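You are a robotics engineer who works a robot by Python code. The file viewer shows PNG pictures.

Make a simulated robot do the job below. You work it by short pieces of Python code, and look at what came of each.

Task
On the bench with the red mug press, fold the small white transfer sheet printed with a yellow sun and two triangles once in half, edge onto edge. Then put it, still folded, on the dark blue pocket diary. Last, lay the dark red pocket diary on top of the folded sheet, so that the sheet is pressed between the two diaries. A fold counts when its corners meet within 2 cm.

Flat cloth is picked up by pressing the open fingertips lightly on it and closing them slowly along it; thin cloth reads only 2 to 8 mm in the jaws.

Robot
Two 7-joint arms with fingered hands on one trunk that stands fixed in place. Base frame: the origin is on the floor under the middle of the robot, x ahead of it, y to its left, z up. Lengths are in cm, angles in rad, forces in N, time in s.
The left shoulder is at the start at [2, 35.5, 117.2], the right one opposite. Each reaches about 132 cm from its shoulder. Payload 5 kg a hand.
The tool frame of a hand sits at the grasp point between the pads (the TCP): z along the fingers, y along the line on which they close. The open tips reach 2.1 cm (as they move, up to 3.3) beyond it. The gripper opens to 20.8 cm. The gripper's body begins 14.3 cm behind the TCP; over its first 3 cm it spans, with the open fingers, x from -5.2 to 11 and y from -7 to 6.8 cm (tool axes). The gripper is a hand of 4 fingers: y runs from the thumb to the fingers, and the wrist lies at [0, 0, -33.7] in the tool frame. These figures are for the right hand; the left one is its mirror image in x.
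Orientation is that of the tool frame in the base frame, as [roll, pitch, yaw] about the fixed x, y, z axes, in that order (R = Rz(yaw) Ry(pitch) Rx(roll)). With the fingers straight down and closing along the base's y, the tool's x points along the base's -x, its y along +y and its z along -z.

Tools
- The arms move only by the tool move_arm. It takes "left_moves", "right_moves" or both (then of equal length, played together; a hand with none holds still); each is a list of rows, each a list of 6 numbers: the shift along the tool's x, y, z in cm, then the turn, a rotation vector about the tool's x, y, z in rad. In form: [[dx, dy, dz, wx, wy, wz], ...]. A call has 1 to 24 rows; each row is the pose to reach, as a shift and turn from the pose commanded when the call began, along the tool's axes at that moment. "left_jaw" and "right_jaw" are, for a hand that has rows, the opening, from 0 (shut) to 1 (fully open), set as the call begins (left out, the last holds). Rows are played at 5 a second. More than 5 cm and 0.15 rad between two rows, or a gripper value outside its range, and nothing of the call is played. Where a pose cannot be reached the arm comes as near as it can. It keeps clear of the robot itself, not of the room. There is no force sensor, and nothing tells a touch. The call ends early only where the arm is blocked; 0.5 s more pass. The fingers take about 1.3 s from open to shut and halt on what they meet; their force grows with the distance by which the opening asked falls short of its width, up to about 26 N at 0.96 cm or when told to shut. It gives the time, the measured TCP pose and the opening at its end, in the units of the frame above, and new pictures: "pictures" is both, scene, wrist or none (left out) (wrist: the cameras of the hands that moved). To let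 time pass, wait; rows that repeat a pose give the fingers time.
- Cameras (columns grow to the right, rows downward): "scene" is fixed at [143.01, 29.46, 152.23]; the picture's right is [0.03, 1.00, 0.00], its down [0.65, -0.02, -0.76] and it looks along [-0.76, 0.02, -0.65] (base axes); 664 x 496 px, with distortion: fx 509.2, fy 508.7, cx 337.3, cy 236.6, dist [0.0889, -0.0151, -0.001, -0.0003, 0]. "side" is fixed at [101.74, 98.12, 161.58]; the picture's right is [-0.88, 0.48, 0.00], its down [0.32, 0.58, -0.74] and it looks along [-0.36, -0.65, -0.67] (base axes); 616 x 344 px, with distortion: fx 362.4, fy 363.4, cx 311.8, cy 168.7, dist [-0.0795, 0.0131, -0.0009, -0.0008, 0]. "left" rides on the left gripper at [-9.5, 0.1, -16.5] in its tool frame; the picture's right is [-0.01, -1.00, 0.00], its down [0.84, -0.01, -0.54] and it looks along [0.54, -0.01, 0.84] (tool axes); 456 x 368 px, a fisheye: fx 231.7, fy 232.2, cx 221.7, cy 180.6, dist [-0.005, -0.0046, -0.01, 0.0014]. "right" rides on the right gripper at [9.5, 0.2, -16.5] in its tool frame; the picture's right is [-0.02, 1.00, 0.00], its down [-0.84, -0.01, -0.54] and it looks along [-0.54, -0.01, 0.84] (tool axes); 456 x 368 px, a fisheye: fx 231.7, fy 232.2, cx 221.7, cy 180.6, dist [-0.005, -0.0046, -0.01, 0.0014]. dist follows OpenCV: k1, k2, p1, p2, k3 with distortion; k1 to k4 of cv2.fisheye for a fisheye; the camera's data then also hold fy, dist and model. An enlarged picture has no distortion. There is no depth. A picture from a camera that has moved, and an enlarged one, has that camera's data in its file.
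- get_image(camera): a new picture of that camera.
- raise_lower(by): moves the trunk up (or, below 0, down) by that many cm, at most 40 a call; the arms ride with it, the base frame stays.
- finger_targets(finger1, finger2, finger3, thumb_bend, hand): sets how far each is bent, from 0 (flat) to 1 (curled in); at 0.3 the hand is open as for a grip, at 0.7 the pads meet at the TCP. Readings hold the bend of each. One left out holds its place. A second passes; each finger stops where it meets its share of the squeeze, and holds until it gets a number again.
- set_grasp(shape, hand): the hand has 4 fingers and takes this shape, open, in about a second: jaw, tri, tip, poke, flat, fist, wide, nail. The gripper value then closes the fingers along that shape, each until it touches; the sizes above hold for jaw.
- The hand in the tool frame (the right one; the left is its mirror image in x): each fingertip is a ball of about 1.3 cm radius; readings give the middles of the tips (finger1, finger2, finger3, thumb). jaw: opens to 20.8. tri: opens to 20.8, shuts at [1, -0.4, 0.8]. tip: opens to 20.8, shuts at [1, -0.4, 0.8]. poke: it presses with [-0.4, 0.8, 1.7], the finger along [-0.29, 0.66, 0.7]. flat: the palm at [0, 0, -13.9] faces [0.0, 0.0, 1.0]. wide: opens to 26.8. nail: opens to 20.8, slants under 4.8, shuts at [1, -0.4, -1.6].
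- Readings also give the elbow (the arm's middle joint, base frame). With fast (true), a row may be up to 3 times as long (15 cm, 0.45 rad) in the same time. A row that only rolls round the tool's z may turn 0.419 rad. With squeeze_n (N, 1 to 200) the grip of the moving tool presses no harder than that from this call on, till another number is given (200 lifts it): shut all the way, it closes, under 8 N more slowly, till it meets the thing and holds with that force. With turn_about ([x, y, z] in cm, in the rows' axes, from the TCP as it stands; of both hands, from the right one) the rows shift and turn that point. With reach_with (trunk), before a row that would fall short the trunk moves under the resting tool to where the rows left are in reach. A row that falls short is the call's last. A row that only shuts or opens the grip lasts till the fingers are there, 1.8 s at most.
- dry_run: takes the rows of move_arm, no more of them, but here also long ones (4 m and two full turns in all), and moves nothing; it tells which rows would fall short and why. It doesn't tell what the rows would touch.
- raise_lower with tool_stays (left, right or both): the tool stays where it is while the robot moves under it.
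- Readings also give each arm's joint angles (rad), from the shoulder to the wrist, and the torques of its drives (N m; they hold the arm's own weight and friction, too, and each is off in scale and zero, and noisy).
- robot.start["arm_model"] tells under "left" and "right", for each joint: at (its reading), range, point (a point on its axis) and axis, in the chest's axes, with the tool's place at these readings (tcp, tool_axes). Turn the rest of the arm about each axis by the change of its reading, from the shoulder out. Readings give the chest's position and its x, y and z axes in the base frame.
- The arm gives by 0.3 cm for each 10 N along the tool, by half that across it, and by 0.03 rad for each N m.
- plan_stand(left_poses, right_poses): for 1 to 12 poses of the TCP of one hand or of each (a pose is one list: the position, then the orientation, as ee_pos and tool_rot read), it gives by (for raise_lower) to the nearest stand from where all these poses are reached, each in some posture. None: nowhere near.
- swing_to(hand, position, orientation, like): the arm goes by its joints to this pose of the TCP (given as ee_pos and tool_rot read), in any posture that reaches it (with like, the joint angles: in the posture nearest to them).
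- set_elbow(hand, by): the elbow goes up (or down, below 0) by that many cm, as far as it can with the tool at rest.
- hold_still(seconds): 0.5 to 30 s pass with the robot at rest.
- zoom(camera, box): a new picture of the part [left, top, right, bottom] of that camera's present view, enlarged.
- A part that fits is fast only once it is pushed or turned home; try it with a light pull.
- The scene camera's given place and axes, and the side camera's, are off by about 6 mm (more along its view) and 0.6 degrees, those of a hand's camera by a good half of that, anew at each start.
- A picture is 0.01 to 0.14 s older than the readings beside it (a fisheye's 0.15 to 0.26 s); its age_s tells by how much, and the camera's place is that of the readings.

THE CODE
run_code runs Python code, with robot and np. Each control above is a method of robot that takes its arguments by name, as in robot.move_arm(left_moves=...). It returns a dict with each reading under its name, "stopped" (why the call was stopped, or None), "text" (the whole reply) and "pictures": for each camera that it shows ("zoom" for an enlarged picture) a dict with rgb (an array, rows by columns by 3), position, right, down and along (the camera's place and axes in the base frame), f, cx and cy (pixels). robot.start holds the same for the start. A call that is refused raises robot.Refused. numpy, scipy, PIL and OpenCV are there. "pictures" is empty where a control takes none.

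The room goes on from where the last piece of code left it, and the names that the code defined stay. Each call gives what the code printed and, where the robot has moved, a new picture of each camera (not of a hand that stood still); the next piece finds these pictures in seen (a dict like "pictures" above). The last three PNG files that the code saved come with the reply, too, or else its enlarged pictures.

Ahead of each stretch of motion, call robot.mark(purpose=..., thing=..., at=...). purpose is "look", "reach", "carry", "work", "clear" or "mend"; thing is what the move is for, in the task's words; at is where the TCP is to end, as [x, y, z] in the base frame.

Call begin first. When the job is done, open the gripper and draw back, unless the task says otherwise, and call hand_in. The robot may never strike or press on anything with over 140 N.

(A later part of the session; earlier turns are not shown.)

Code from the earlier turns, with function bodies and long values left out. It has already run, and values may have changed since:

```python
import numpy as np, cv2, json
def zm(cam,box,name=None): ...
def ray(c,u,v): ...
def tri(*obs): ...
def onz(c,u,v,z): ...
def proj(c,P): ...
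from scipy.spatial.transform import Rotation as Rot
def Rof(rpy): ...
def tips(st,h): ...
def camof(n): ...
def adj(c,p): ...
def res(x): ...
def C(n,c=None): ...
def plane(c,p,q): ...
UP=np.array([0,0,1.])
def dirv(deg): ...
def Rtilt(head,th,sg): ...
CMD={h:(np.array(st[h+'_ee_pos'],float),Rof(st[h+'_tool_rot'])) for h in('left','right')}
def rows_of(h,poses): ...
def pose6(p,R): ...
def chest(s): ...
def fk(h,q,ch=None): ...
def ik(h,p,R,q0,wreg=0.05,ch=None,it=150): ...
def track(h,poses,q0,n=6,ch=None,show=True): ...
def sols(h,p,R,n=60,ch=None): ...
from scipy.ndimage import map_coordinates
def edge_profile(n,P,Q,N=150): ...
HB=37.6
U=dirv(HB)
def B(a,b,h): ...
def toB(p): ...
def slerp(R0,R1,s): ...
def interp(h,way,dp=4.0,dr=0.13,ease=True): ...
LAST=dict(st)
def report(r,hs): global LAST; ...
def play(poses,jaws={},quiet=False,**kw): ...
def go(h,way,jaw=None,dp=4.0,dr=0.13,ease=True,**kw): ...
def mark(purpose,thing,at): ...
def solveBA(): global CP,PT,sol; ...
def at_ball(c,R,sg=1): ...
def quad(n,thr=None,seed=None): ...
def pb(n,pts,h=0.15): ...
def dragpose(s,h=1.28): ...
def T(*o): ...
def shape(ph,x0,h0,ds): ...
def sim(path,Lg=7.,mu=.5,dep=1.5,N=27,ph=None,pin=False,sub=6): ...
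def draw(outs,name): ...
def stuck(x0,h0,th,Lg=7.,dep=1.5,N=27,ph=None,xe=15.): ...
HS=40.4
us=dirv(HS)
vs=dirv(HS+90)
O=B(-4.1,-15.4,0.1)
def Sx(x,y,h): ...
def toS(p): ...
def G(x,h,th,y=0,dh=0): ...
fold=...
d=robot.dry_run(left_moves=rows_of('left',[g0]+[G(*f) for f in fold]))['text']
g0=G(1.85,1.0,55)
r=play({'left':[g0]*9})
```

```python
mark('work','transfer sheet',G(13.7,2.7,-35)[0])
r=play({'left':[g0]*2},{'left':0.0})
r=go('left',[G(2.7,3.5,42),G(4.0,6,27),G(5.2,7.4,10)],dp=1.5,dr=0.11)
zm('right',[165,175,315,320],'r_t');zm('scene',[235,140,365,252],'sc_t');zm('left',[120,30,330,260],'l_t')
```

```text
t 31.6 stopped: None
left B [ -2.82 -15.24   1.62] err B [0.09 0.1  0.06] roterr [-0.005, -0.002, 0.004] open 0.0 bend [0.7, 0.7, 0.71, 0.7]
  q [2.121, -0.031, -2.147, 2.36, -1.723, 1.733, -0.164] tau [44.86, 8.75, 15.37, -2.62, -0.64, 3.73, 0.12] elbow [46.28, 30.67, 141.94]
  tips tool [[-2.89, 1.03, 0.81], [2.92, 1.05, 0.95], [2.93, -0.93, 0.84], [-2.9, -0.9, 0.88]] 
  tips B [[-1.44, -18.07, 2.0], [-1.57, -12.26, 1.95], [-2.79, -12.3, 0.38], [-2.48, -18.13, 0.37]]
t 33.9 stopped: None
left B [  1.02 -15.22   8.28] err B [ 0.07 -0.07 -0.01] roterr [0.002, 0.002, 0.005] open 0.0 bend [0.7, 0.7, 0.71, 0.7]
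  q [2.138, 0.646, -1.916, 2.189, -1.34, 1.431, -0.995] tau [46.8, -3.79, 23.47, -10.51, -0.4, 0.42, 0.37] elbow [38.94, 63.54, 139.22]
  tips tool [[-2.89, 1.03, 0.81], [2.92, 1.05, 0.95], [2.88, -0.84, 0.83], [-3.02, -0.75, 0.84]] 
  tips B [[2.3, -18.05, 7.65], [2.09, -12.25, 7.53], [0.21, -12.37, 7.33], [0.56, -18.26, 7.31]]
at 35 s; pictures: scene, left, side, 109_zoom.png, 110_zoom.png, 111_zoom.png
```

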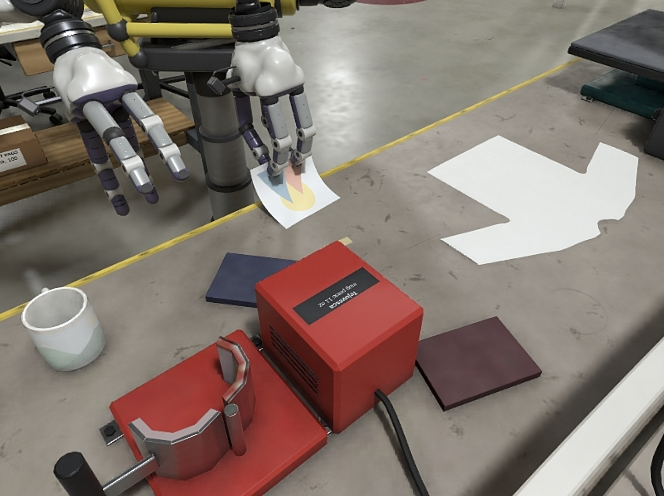

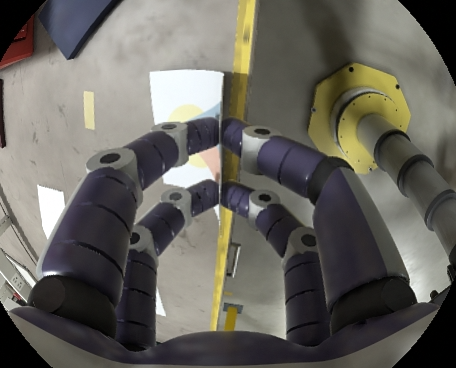

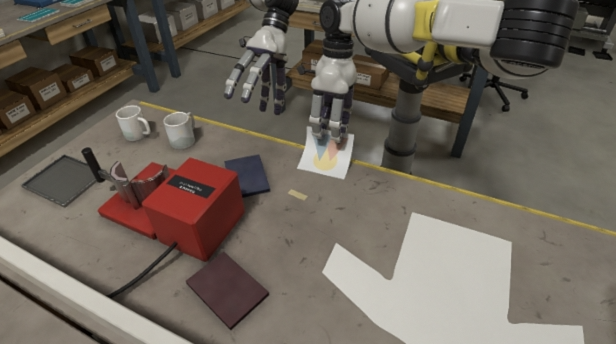

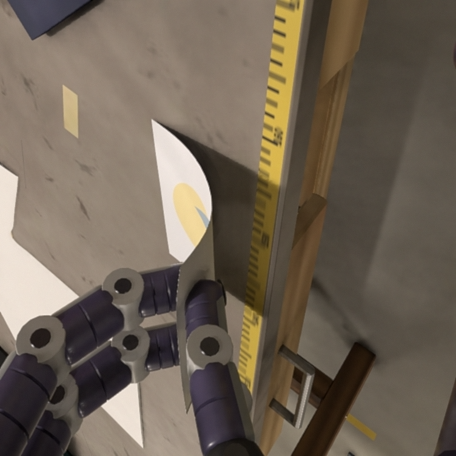

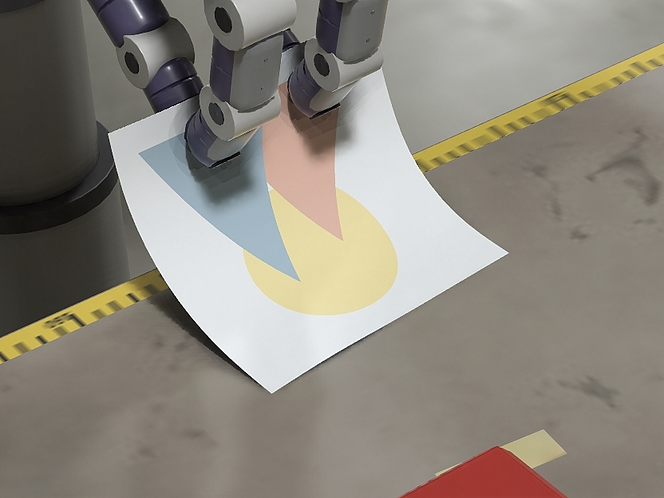

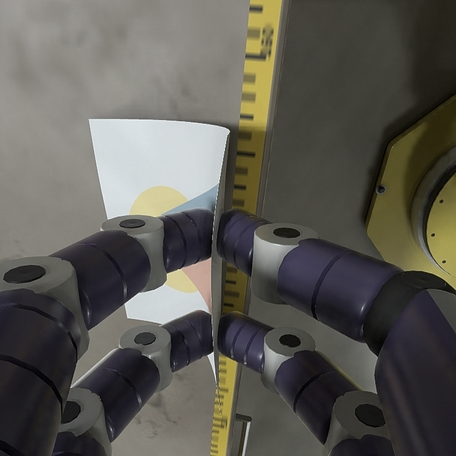

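```python
def TS(*o):
    p,e=tri(*[(C(n),a_,b_) for n,a_,b_ in o]);print('S',toS(p),e);return p
def ps_(n,pts,h=0.03):
    for p in pts: print(n,p,toS(onz(C(n),*p,O[2]+h)))
pA=TS(('sc_t',108,133),('r_t',179,265),('l_t',229,129))
TS(('sc_t',272,394),('r_t',152,119),('l_t',89,119))
ps_('sc_t',[(272,394),(508,253)])
pL,RL=np.array(LAST['left_ee_pos']),Rof(LAST['left_tool_rot'])
print('A in tool',RL.T@(pA-pL))
zm('side',[285,110,375,190],'sd_t')
```

```text
S [ 4.8  -7.68  9.05] [0.16, 0.09, 0.16]
S [14.92 -7.03  0.08] [0.01, 0.04, 0.04]
sc_t (272, 394) [14.86 -6.98  0.03]
sc_t (508, 253) [14.12  7.93  0.03]
A in tool [-7.61 -0.13 -0.93]
at 37 s; pictures: 113_zoom.png
```

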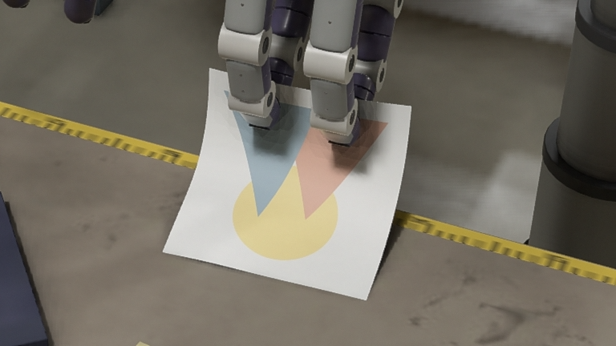

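```python
pA=TS(('sc_t',108,133),('r_t',179,265),('l_t',229,129),('sd_t',210,68))
pB=TS(('sd_t',411,106),('r_t',187,412))
TS(('sd_t',366,300),('sc_t',508,253));TS(('sd_t',163,252),('sc_t',272,394))
print('A,B in tool',RL.T@(pA-pL),RL.T@(pB-pL))
o,d=ray(C('sd_t'),411,106);o=RL.T@(o-pL);d=RL.T@d;print('B on y=0',o-d*o[1]/d[1])
o,d=ray(C('sd_t'),210,68);o=RL.T@(o-pL);d=RL.T@d;print('A on y=0',o-d*o[1]/d[1])
```

```text
S [ 4.76 -7.6   9.04] [0.1, 0.17, 0.19, 0.19]
S [4.7  7.32 9.44] [0.12, 0.12]
S [14.44  7.71  0.16] [0.14, 0.14]
S [14.99 -7.09  0.19] [0.02, 0.02]
A,B in tool [-7.53 -0.18 -0.93] [ 7.39 -0.25 -1.3 ]
B on y=0 [ 7.5   0.   -1.54]
A on y=0 [-7.28  0.   -1.13]
at 37 s; pictures: none, as the robot has not moved
```

```python
far=Sx(14.69,0.34,0);HS=42.5;us=dirv(HS);vs=dirv(HS+90);O=far-15*us
RY=Rot.from_rotvec([0,-0.025,0]).as_matrix()
def G(x,h,th,y=0,dh=0):
    R=Rtilt(HS+dh,th,1)@RY;return Sx(x,y,h)-0.85*R[:,2],R
print('pinch now',toS(CMD['left'][0]+.85*CMD['left'][1][:,2]))
fold=[(5.5,7.4,10),(6.3,7.7,-8),(6.9,7.7,-22),(7.8,7.6,-36),(9.3,7.1,-47),(10.8,6.3,-50),(11.9,5.2,-45),(12.4,3.8,-39),(12.5,2.4,-35)]
outs=[]
for Lg in(4.7,):
    ph=np.radians(80)*np.clip(1-np.arange(27)/22.,0,1);o=[];rs=[]
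    for a_,b_ in zip(fold[:1]+fold,fold):
        for s in(.25,.5,.75,1):
            q_=np.array(a_)+(np.array(b_)-np.array(a_))*s
            rr,Fz,x_,h_,ph,cb,cn=stuck(*q_,Lg=Lg,ph=ph,dep=2.0)
        rs.append(round(float(rr),2));o.append((x_,h_,Fz,cb,cn))
    print(Lg,rs);outs.append(o)
draw(outs,'sim.png')
print(robot.dry_run(left_moves=rows_of('left',[G(*f) for f in fold[1:]]))['text'])
```

```text
pinch now [5.51 0.01 7.35]
4.7 [-1.01, -1.01, -0.94, -0.51, 0.19, 0.3, 0.22, 0.08, 1.66]
every row is in reach
left fingertips at the last pose, as now bent (base frame): [[61.5, 25.5, 89.9], [57.6, 29.7, 89.8], [56.5, 28.7, 90.9], [60.6, 24.4, 91.0]]
at 40 s; pictures: scene, side, sim.png
```

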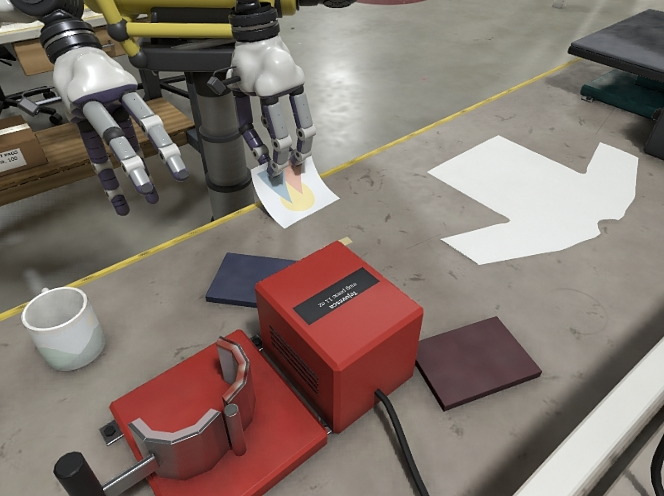

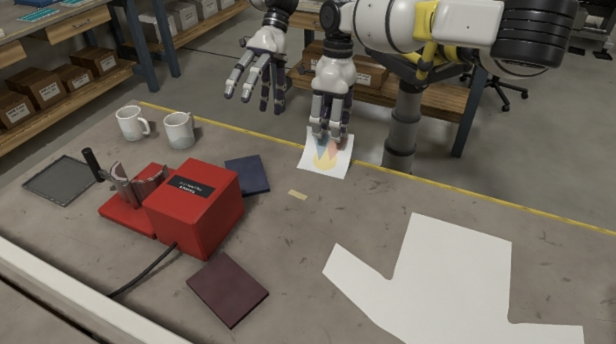

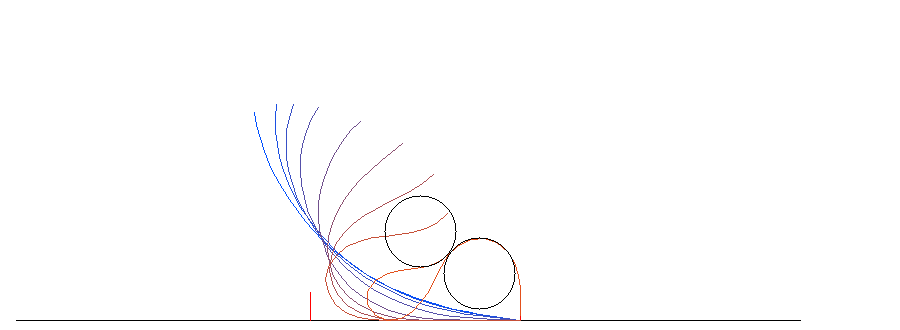

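```python
mark('work','transfer sheet',G(12.5,2.4,-35)[0])
r=go('left',[G(6.7,7.5,-8),G(7.4,7.5,-22),G(8.2,7.4,-36),G(9.4,7.0,-46),G(10.8,6.2,-49)],dp=0.9,dr=0.11)
zm('right',[150,160,300,305],'r_t');zm('scene',[235,140,365,252],'sc_t');zm('left',[120,30,330,260],'l_t')
```

```text
t 43.3 stopped: None
left B [  6.98 -14.61   6.91] err B [-0.03  0.02  0.05] roterr [0.003, -0.001, 0.005] open 0.0 bend [0.7, 0.7, 0.72, 0.7]
  q [1.73, 0.85, -1.803, 1.567, -0.614, 1.569, -1.745] tau [56.54, -4.15, 27.43, -3.17, 4.01, 0.32, 0.13] elbow [38.03, 71.2, 121.77]
  tips tool [[-2.9, 1.18, 1.0], [2.94, 1.13, 0.96], [2.91, -0.77, 0.67], [-3.0, -0.59, 0.74]] 
  tips B [[7.3, -17.52, 5.42], [6.7, -11.72, 5.37], [5.68, -11.82, 6.99], [6.35, -17.69, 6.94]]
at 44 s; pictures: scene, left, side, 117_zoom.png, 118_zoom.png, 119_zoom.png
```

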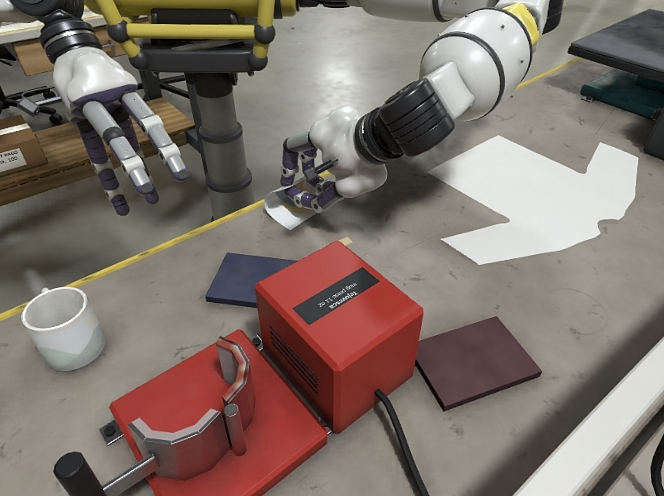

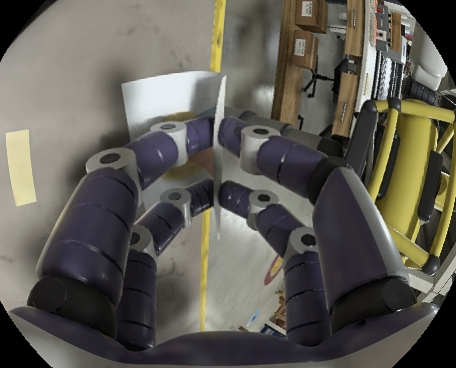

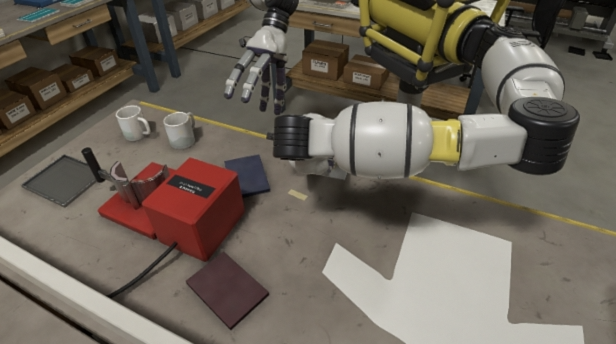

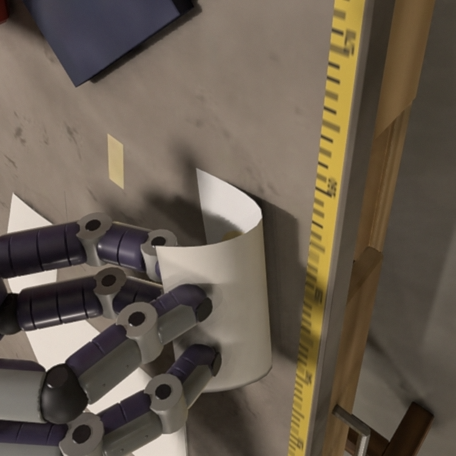

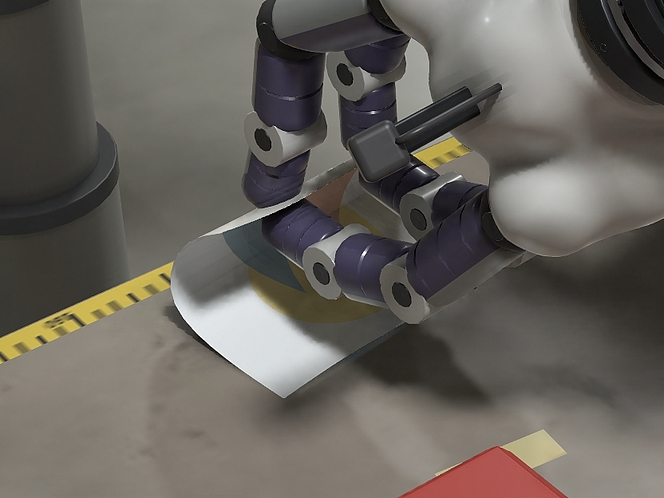

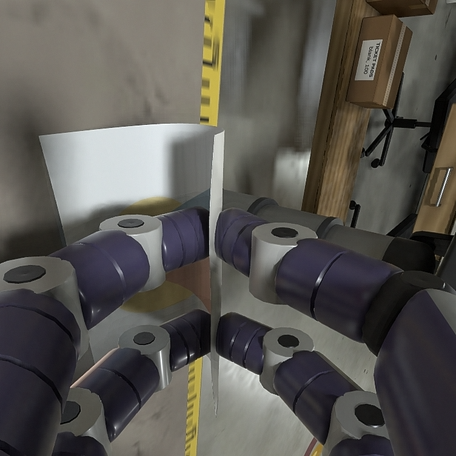

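```python
pL,RL=np.array(LAST['left_ee_pos']),Rof(LAST['left_tool_rot'])
TS(('sc_t',284,398),('r_t',196,168),('l_t',39,136))
pA=TS(('r_t',156,246),('l_t',224,129));print('A in tool',RL.T@(pA-pL))
ps_('sc_t',[(284,398),(400,323)]);ps_('l_t',[(39,136),(66,245),(78,375)])
zm('left',[190,50,250,260],'l_e')
```

```text
S [15.56 -7.15 -0.02] [0.09, 0.04, 0.1]
S [12.03 -7.69  7.46] [0.05, 0.05]
A in tool [-7.75 -0.05 -0.69]
sc_t (284, 398) [15.48 -7.13  0.03]
sc_t (400, 323) [15.1   0.2   0.03]
l_t (39, 136) [15.69 -7.17  0.03]
l_t (66, 245) [15.51 -2.16  0.03]
l_t (78, 375) [16.45  5.78  0.03]
at 47 s; pictures: 121_zoom.png
```

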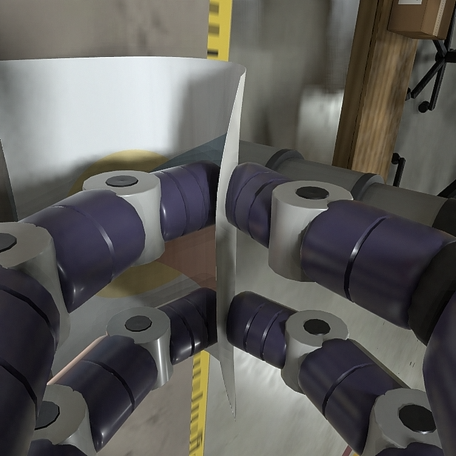

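```python
def sph(n,px,c,r):
    o,d=ray(C(n),*px);b=d@(o-c);D=b*b-((o-c)@(o-c)-r*r);return o+d*(-b+np.sqrt(max(D,0)))
pA=TS(('r_t',156,246),('l_e',245,66))
pB=sph('l_e',(234,417),pA,14.95);print('B',toS(pB),'tool',RL.T@(pA-pL),RL.T@(pB-pL))
zm('side',[285,150,365,195],'sd_t');zm('right',[200,215,270,300],'r_e')
```

```text
S [11.91 -7.72  7.57] [0.05, 0.05]
B [12.01  7.23  7.6 ] tool [-7.78 -0.21 -0.67] [ 7.16 -0.25 -1.15]
at 50 s; pictures: 122_zoom.png, 123_zoom.png
```

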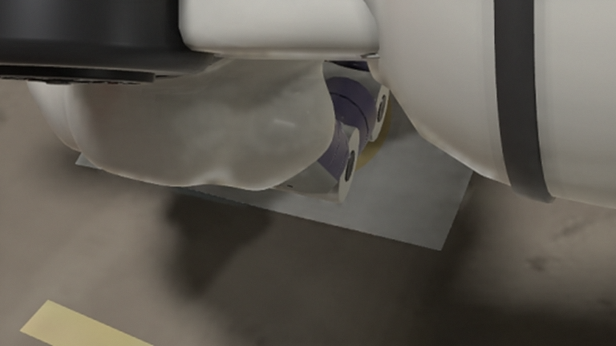

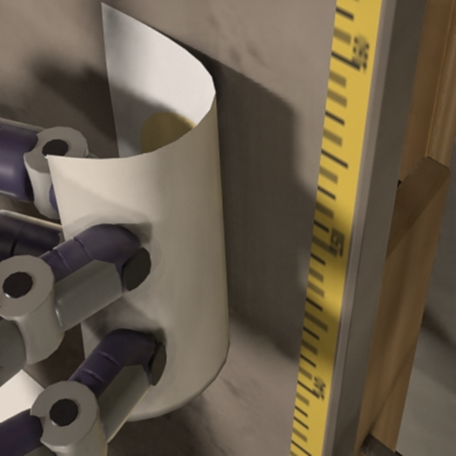

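```python
ps_('sd_t',[(75,163),(441,250)]);ps_('r_e',[(102,2)])
```

```text
sd_t (75, 163) [16.27 -7.57  0.03]
sd_t (441, 250) [16.5   7.39  0.03]
r_e (102, 2) [16.5  -7.66  0.03]
at 50 s; pictures: none, as the robot has not moved
```

```python
def findD(guess):
    zm('left',[70,30,240,170],'l_d');c=C('l_d');rgb=c['rgb'].astype(float)
    xs=np.arange(guess-2.5,guess+2.5,.03);res_=[]
    g=cv2.GaussianBlur(rgb.mean(2),(0,0),.8)
    for y in(-6.9,-6.4,-5.9):
        px=proj(c,[Sx(x_,y,0.03) for x_ in xs]);val=map_coordinates(g,[px[:,1],px[:,0]],order=1)
        d=val[:-6]-val[6:];res_.append(xs[d.argmax()+3])
    return res_
f=findD(16.8);print(f);fx=np.median(f) if np.ptp(f)<.4 and 16<np.median(f)<18 else 16.8
dx=fx+0.15-15
mark('work','transfer sheet',G(12.3+dx,1.85,-30)[0])
r=go('left',[G(10.8+dx,6.0,-49),G(11.8+dx,5.0,-44),G(12.2+dx,3.6,-37)],dp=1.0,dr=0.08,quiet=True)
f=findD(15+dx);print(f);fx2=np.median(f) if np.ptp(f)<.4 and abs(np.median(f)-15-dx)<1.2 else 15+dx
dx=fx2-15
r=play({'left':[G(12.25+dx,3.0,-34),G(12.3+dx,2.4,-31.5),G(12.3+dx,2.05,-30),G(12.3+dx,1.85,-30)]})
print('dx',dx)
zm('right',[160,185,270,295],'r_t');zm('scene',[245,165,345,240],'sc_t');zm('left',[120,30,330,260],'l_t')
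```

```text
[np.float64(16.27999999999996), np.float64(16.30999999999996), np.float64(16.30999999999996)]
[np.float64(17.349999999999888), np.float64(17.319999999999887), np.float64(17.289999999999885)]
t 55.8 stopped: None
left B [ 10.46 -14.19   2.85] err B [-0.14  0.12  0.16] roterr [0.003, -0.002, 0.001] open 0.0 bend [0.7, 0.7, 0.72, 0.7]
  q [1.812, 0.857, -1.852, 1.688, -0.897, 1.459, -1.655] tau [53.63, -6.02, 28.13, -4.22, 1.78, -0.34, 0.02] elbow [37.29, 72.02, 124.6]
  tips tool [[-2.9, 1.18, 1.0], [2.91, 1.16, 0.78], [2.91, -0.77, 0.67], [-2.92, -0.59, 0.67]] 
  tips B [[11.26, -17.06, 1.46], [10.78, -11.27, 1.52], [9.18, -11.4, 2.59], [9.9, -17.19, 2.64]]
dx 2.3199999999998866
at 56 s; pictures: scene, left, side, 128_zoom.png, 129_zoom.png, 130_zoom.png
```

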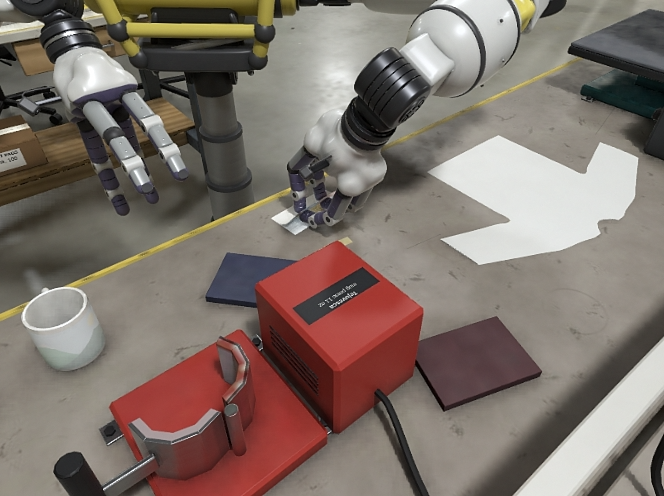

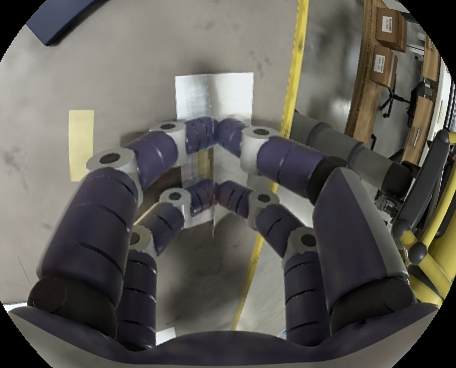

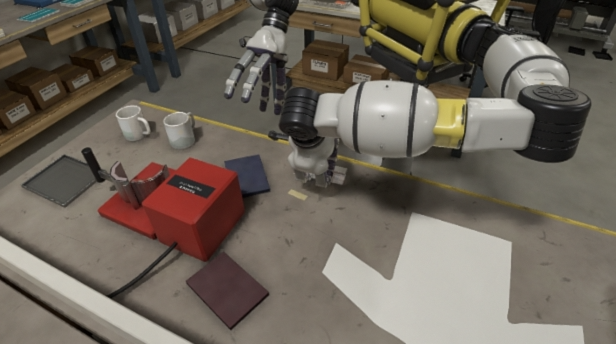

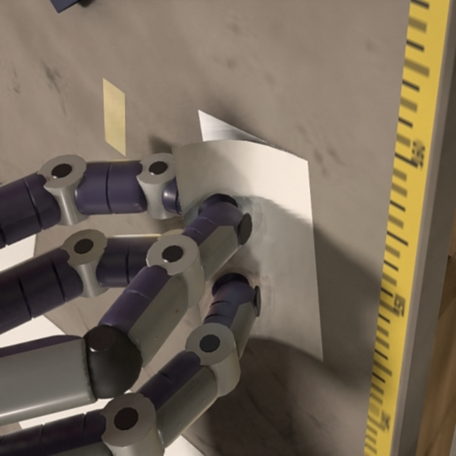

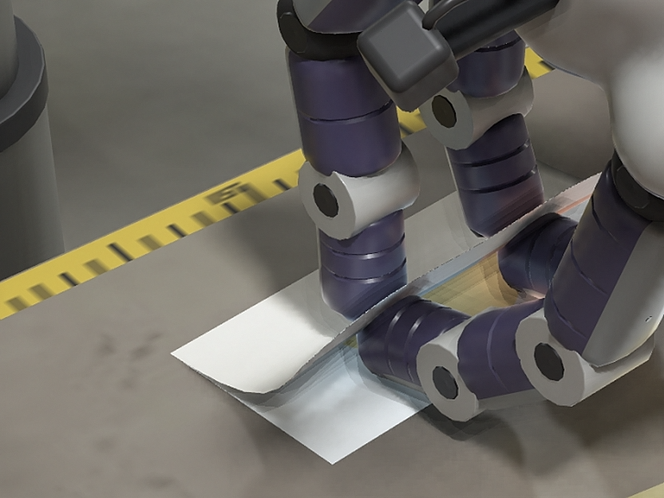

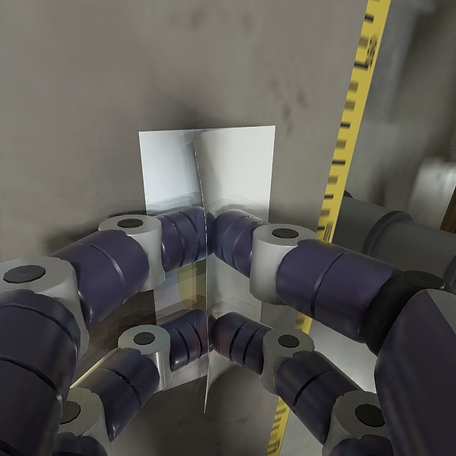

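```python
pD=TS(('sc_t',332,464),('r_t',198,109),('l_t',139,131))
pK=TS(('sc_t',171,354),('r_t',307,160),('l_t',275,125))
pA=TS(('sc_t',281,390),('r_t',177,147),('l_t',195,141))
ps_('r_t',[(307,160),(323,362)]);ps_('l_t',[(139,131),(275,125),(160,391)])
print('base',np.linalg.norm(pD-pK),'flap chord',np.linalg.norm(pA-pK))
zm('left',[160,62,270,112],'l_e');zm('right',[195,200,250,240],'r_e')
```

```text
S [17.53 -7.46  0.06] [0.05, 0.03, 0.03]
S [10.2  -7.53  0.03] [0.06, 0.04, 0.02]
S [16.2  -7.59  2.66] [0.5, 0.27, 0.29]
r_t (307, 160) [10.18 -7.58  0.03]
r_t (323, 362) [10.04  7.22  0.03]
l_t (139, 131) [17.53 -7.48  0.03]
l_t (275, 125) [10.22 -7.55  0.03]
l_t (160, 391) [17.63  7.38  0.03]
base 7.327449990404906 flap chord 6.550553204708488
at 56 s; pictures: 132_zoom.png, 133_zoom.png
```

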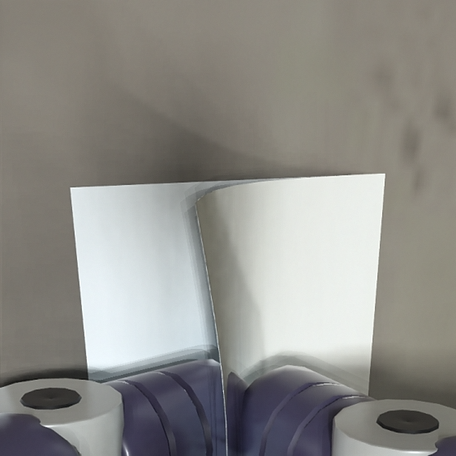

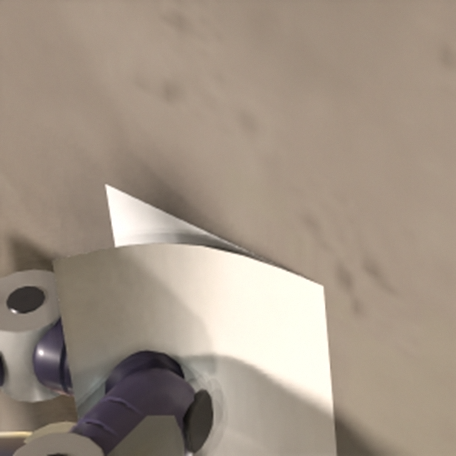

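```python
K0=Sx(10.12,-0.17,0);K1=B(-2.3,-17,0.1);dang=np.radians(HB-(HS+.5))
pc,Rc=CMD['left']
def slid(s,dh):
    Rz=Rot.from_rotvec([0,0,dang*s]).as_matrix()
    return K0+(K1-K0)*s+Rz@(pc-K0)+UP*dh,Rz@Rc
ps=[slid(0,.45)]+[slid(s,.5) for s in(.04,.13,.26,.41,.56,.71,.85,.95,1)]+[slid(1,.1)]
d=robot.dry_run(left_moves=rows_of('left',ps))['text'];print(d)
if d.startswith('every'):
    mark('carry','folded transfer sheet',ps[-1][0])
    r=play({'left':ps})
    zm('right',[190,165,310,285],'r_t');zm('scene',[220,155,330,237],'sc_t');zm('left',[120,30,330,260],'l_t')
```

```text
every row is in reach
left fingertips at the last pose, as now bent (base frame): [[58.2, 19.9, 89.4], [54.6, 24.4, 89.4], [53.5, 23.5, 90.5], [57.1, 19.0, 90.5]]
t 58.4 stopped: None
left B [  2.7  -16.76   2.89] err B [0.07 0.09 0.1 ] roterr [-0.0, -0.001, 0.001] open 0.0 bend [0.7, 0.7, 0.72, 0.7]
  q [1.831, 0.789, -1.855, 1.796, -0.885, 1.403, -1.597] tau [53.75, -5.55, 28.12, -5.18, 2.3, -0.18, -0.04] elbow [39.05, 69.14, 125.71]
  tips tool [[-2.9, 1.18, 1.0], [2.91, 1.16, 0.78], [2.91, -0.77, 0.67], [-2.92, -0.59, 0.67]] 
  tips B [[3.23, -19.69, 1.5], [3.3, -13.88, 1.57], [1.69, -13.86, 2.63], [1.86, -19.69, 2.67]]
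at 59 s; pictures: scene, left, side, 136_zoom.png, 137_zoom.png, 138_zoom.png
```

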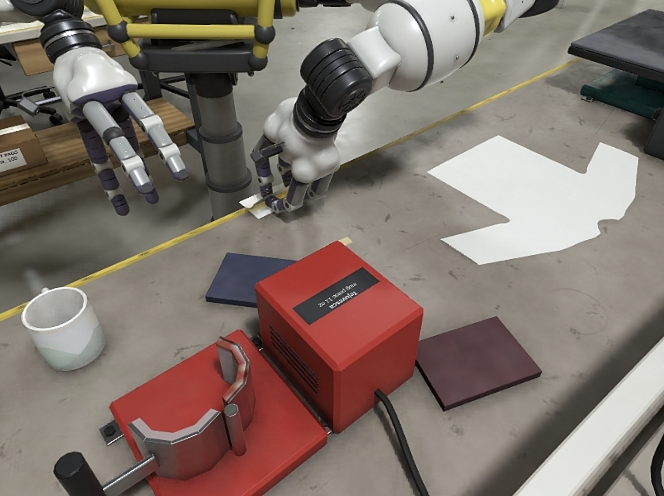

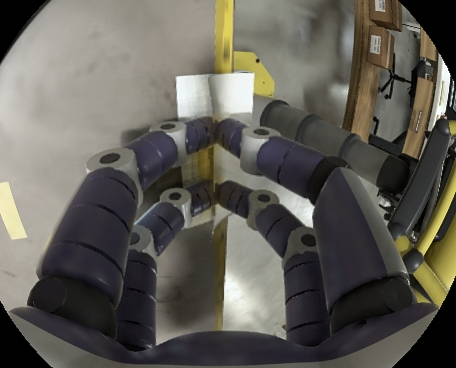

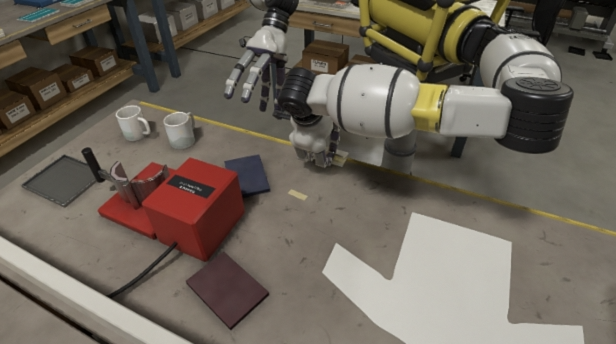

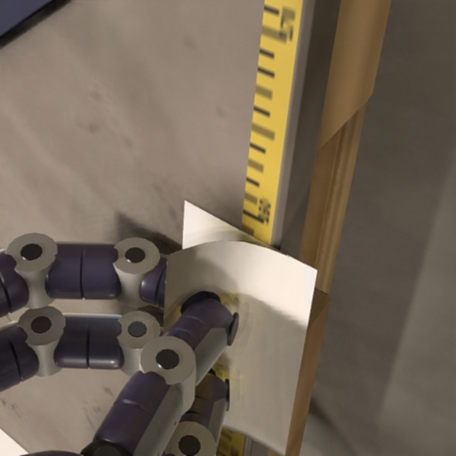

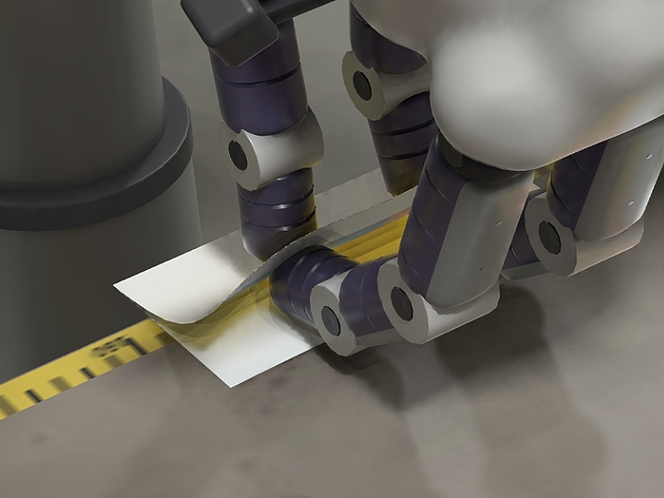

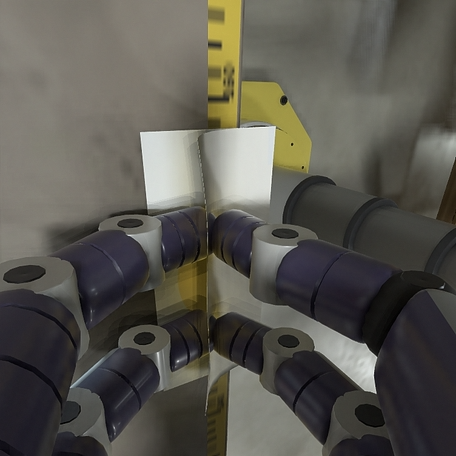

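```python
T(('sc_t',112,285),('r_t',317,270),('l_t',275,126));T(('sc_t',231,388),('r_t',185,200),('l_t',140,131))
mark('clear','folded transfer sheet',CMD['left'][0]+U*7+UP*3)
r=robot.finger_targets(finger3=0.61,thumb_bend=0.61,hand='left');report(r,['left'])
zm('right',[190,165,310,285],'r_t');zm('scene',[220,155,330,237],'sc_t');zm('left',[120,30,330,260],'l_t')
```

```text
[ -2.31 -24.36   0.18] [0.09, 0.04, 0.06]
[  5.02 -24.33   0.16] [0.09, 0.03, 0.08]
t 60.6 stopped: None
left B [  2.69 -16.77   2.87] err B [0.07 0.08 0.08] roterr [0.001, -0.002, 0.003] open 1.03 bend [0.8, 0.81, 0.59, 0.6]
  q [1.831, 0.791, -1.855, 1.798, -0.885, 1.401, -1.6] tau [53.32, -4.94, 29.84, -4.0, 2.62, -0.3, 0.01] elbow [39.29, 69.31, 125.78]
  tips tool [[-2.92, -2.14, -0.63], [2.97, -2.24, -0.89], [2.84, -4.0, 1.0], [-2.91, -4.05, 0.95]] 
  tips B [[1.16, -19.65, 4.56], [1.19, -13.76, 4.69], [-1.28, -13.91, 3.94], [-1.28, -19.66, 4.15]]
at 61 s; pictures: scene, left, side, 141_zoom.png, 142_zoom.png, 143_zoom.png
```

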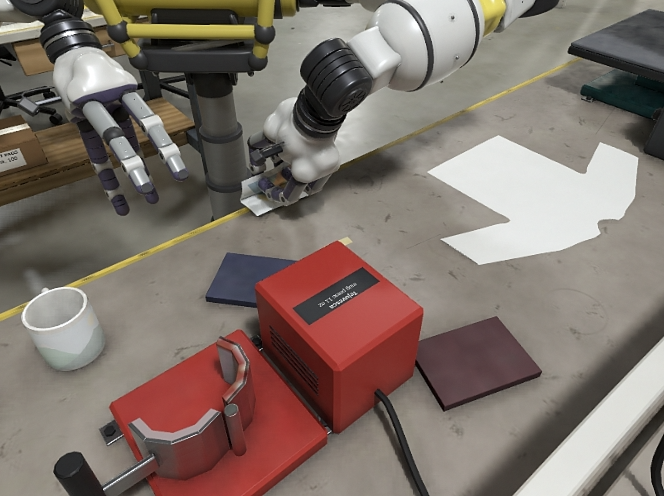

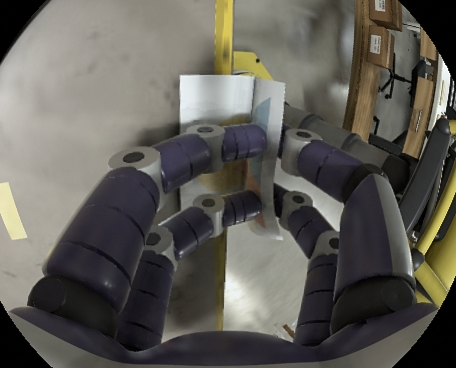

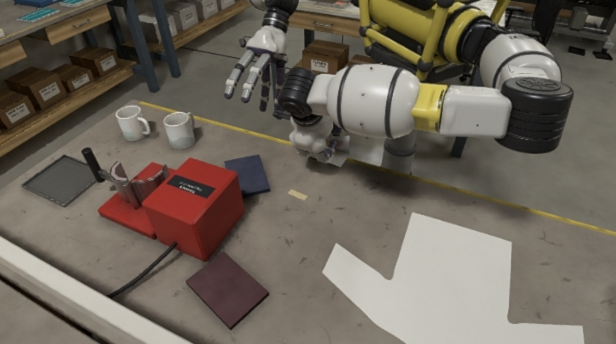

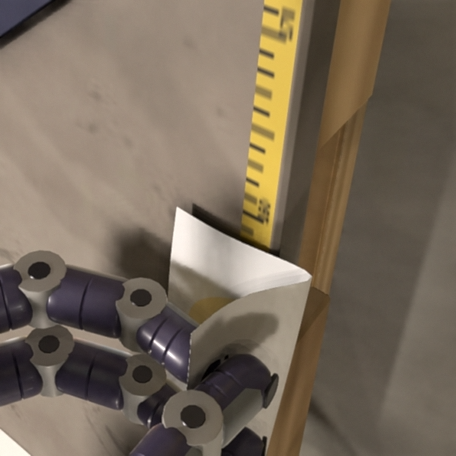

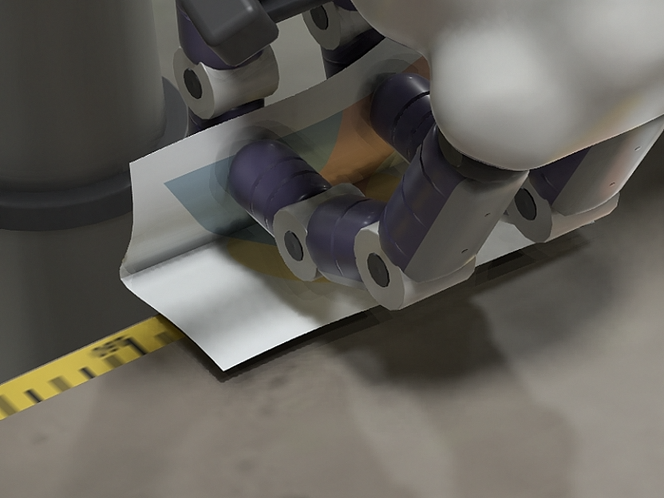

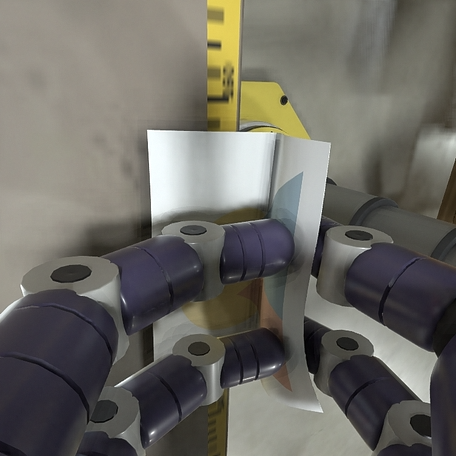

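```python
T(('sc_t',120,274),('r_t',311,278),('l_t',276,133));T(('sc_t',224,371),('r_t',177,207),('l_t',147,130));T(('sc_t',130,161),('r_t',192,332),('l_t',330,142))
zm('left',[225,110,315,250],'l_e');zm('right',[225,215,295,305],'r_e');zm('side',[300,130,370,180],'sd_t')
```

```text
[ -2.22 -24.05   0.51] [0.13, 0.06, 0.09]
[  4.95 -24.46   0.91] [0.07, 0.02, 0.06]
[  0.07 -24.32   6.52] [0.15, 0.1, 0.07]
at 61 s; pictures: 145_zoom.png, 146_zoom.png, 147_zoom.png
```

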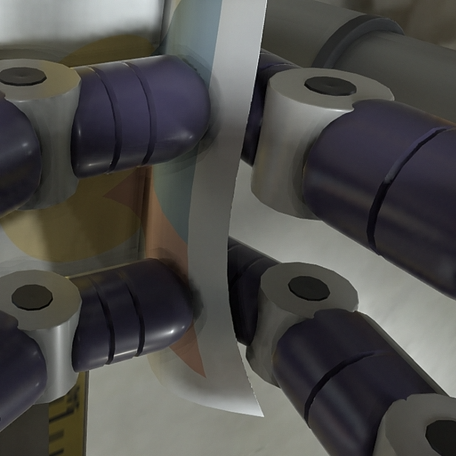

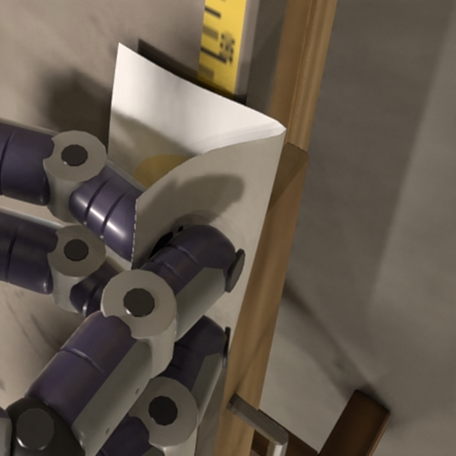

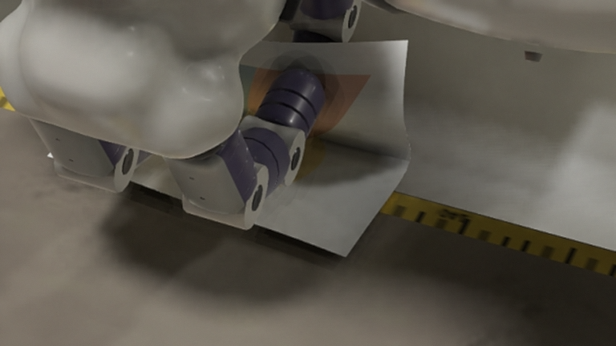

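```python
pc,Rc=CMD['left']
mark('mend','folded transfer sheet',pc+U*2.5+UP*.4)
r=play({'left':[(pc+U*.5+UP*.15,Rc),(pc+U*1.3+UP*.3,Rc),(pc+U*2.1+UP*.4,Rc),(pc+U*2.5+UP*.4,Rc)]},quiet=True)
r=play({'left':[CMD['left']]*4},{'left':0.0})
zm('right',[175,165,295,285],'r_t');zm('scene',[225,155,335,237],'sc_t');zm('left',[120,30,330,260],'l_t')
```

```text
t 62.7 stopped: None
left B [  5.04 -16.84   3.2 ] err B [-0.09  0.01  0.01] roterr [0.001, -0.002, 0.001] open 2.23 bend [0.77, 0.78, 0.63, 0.62]
  q [1.824, 0.789, -1.847, 1.742, -0.881, 1.44, -1.639] tau [57.25, -4.05, 28.2, -4.37, 2.51, 0.04, 0.09] elbow [39.44, 69.18, 125.61]
  tips tool [[-2.85, -1.32, -0.05], [2.96, -1.39, -0.23], [2.92, -3.07, 0.82], [-2.91, -3.27, 0.72]] 
  tips B [[3.93, -19.67, 3.97], [3.94, -13.86, 4.02], [1.96, -13.91, 3.96], [1.86, -19.73, 4.28]]
at 63 s; pictures: scene, left, side, 150_zoom.png, 151_zoom.png, 152_zoom.png
```

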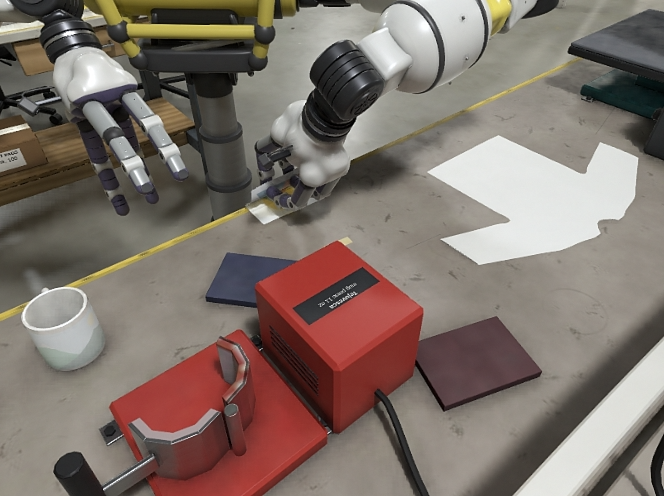

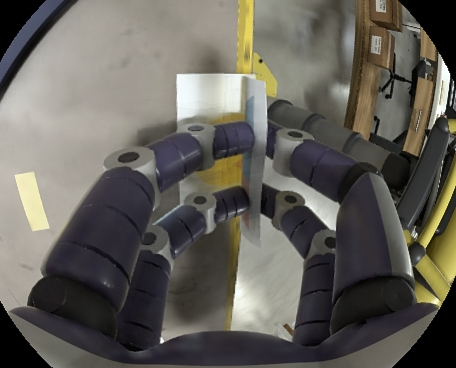

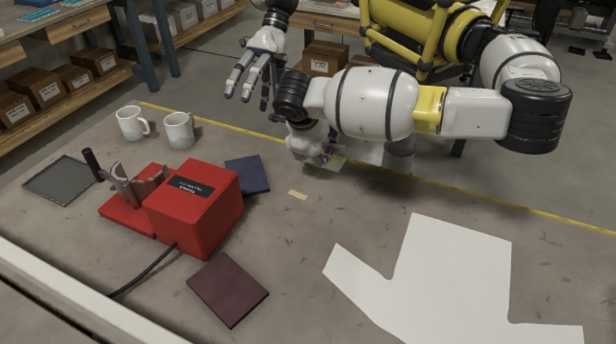

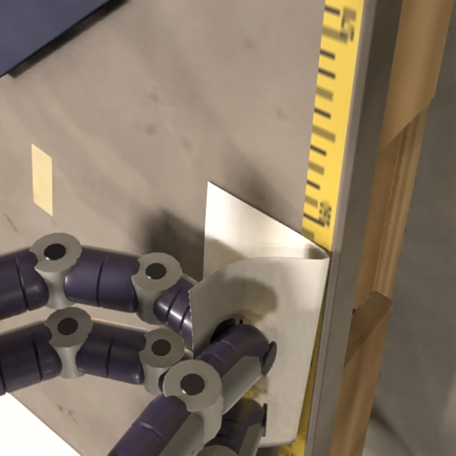

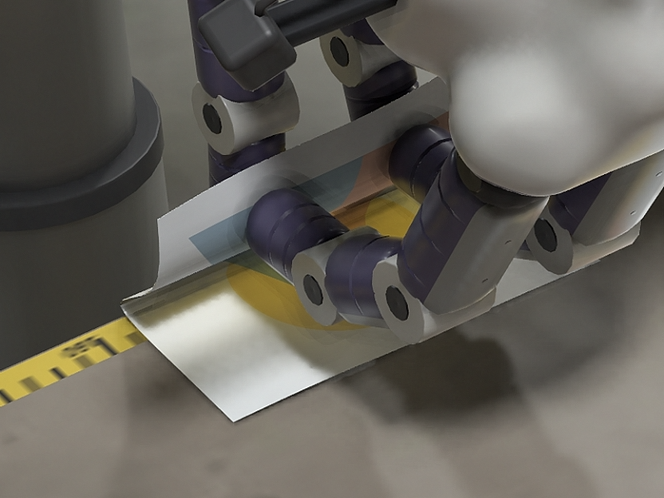

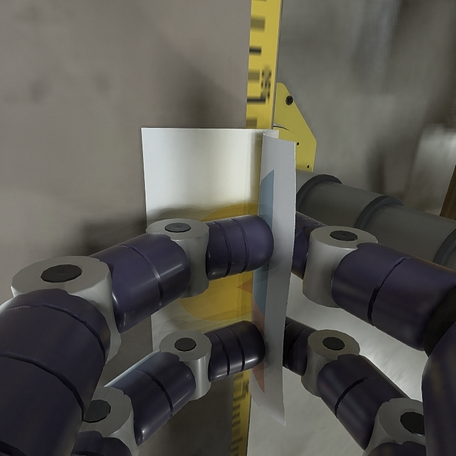

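```python
r=robot.finger_targets(finger1=0.7,finger2=0.7,hand='left');report(r,['left'])
zm('right',[175,165,295,285],'r_t');zm('scene',[225,155,335,237],'sc_t');zm('left',[120,30,330,260],'l_t')
```

```text
t 63.6 stopped: None
left B [  5.04 -16.84   3.2 ] err B [-0.09  0.01  0.01] roterr [-0.0, -0.005, 0.003] open 1.07 bend [0.7, 0.68, 0.74, 0.66]
  q [1.824, 0.789, -1.847, 1.742, -0.883, 1.44, -1.639] tau [55.67, -3.76, 27.71, -4.76, 2.66, -0.16, 0.1] elbow [39.44, 69.18, 125.61]
  tips tool [[-2.91, 1.32, 0.89], [2.92, 1.64, 0.91], [2.88, -0.44, -0.21], [-2.88, -1.04, -0.04]] 
  tips B [[5.75, -19.78, 1.85], [5.99, -13.96, 1.51], [4.75, -13.95, 3.52], [4.17, -19.7, 3.83]]
at 64 s; pictures: scene, left, side, 155_zoom.png, 156_zoom.png, 157_zoom.png
```

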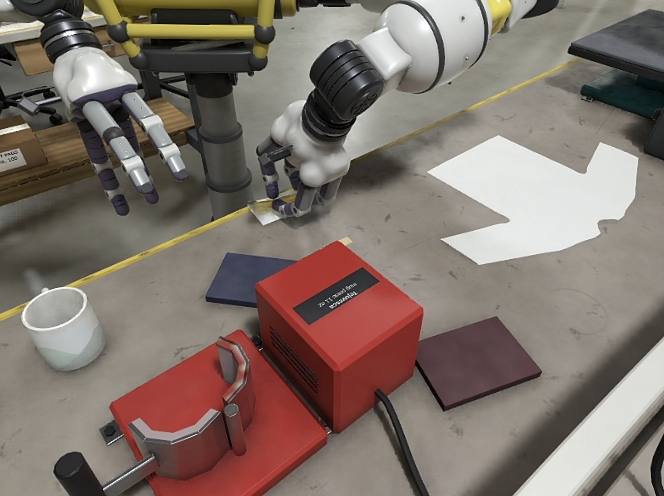

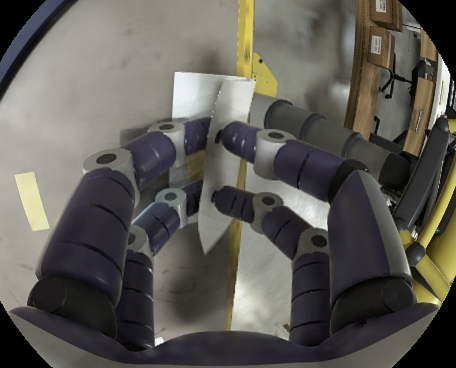

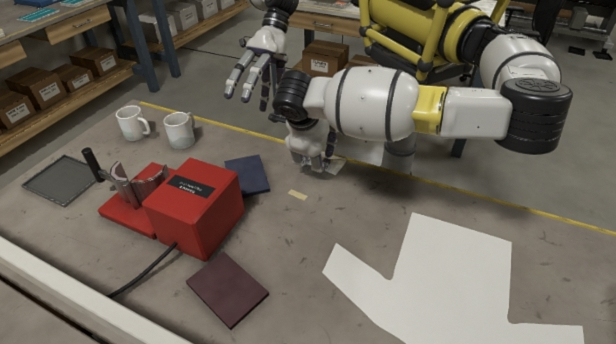

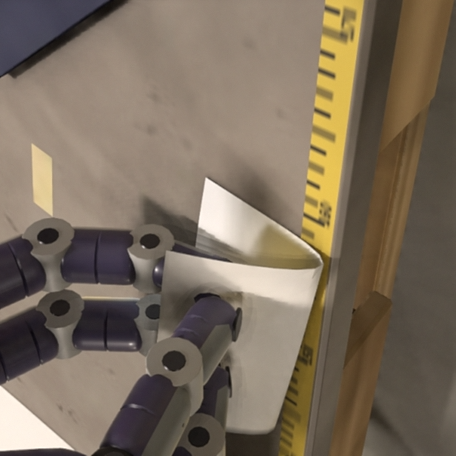

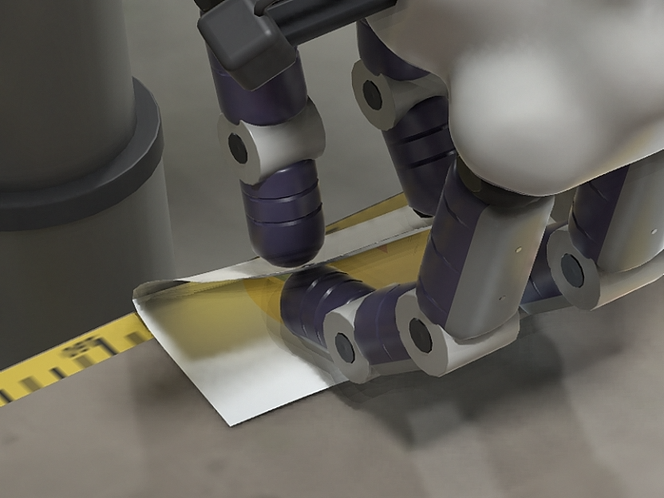

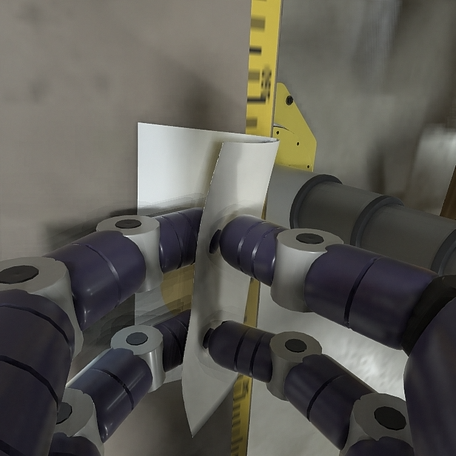

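```python
T(('sc_t',230,427),('r_t',206,177),('l_t',138,122));T(('sc_t',133,298),('r_t',322,259),('l_t',279,140));T(('r_t',166,251),('l_t',221,143))
zm('right',[222,205,266,249],'r_e');zm('scene',[243,195,278,228],'sc_f');zm('side',[305,145,360,180],'sd_t')
```

```text
[  7.4  -24.68   0.19] [0.02, 0.03, 0.02]
[  0.15 -23.79   0.76] [0.09, 0.25, 0.16]
[  5.99 -24.24   4.97] [0.01, 0.01]
at 64 s; pictures: 159_zoom.png, 160_zoom.png, 161_zoom.png
```

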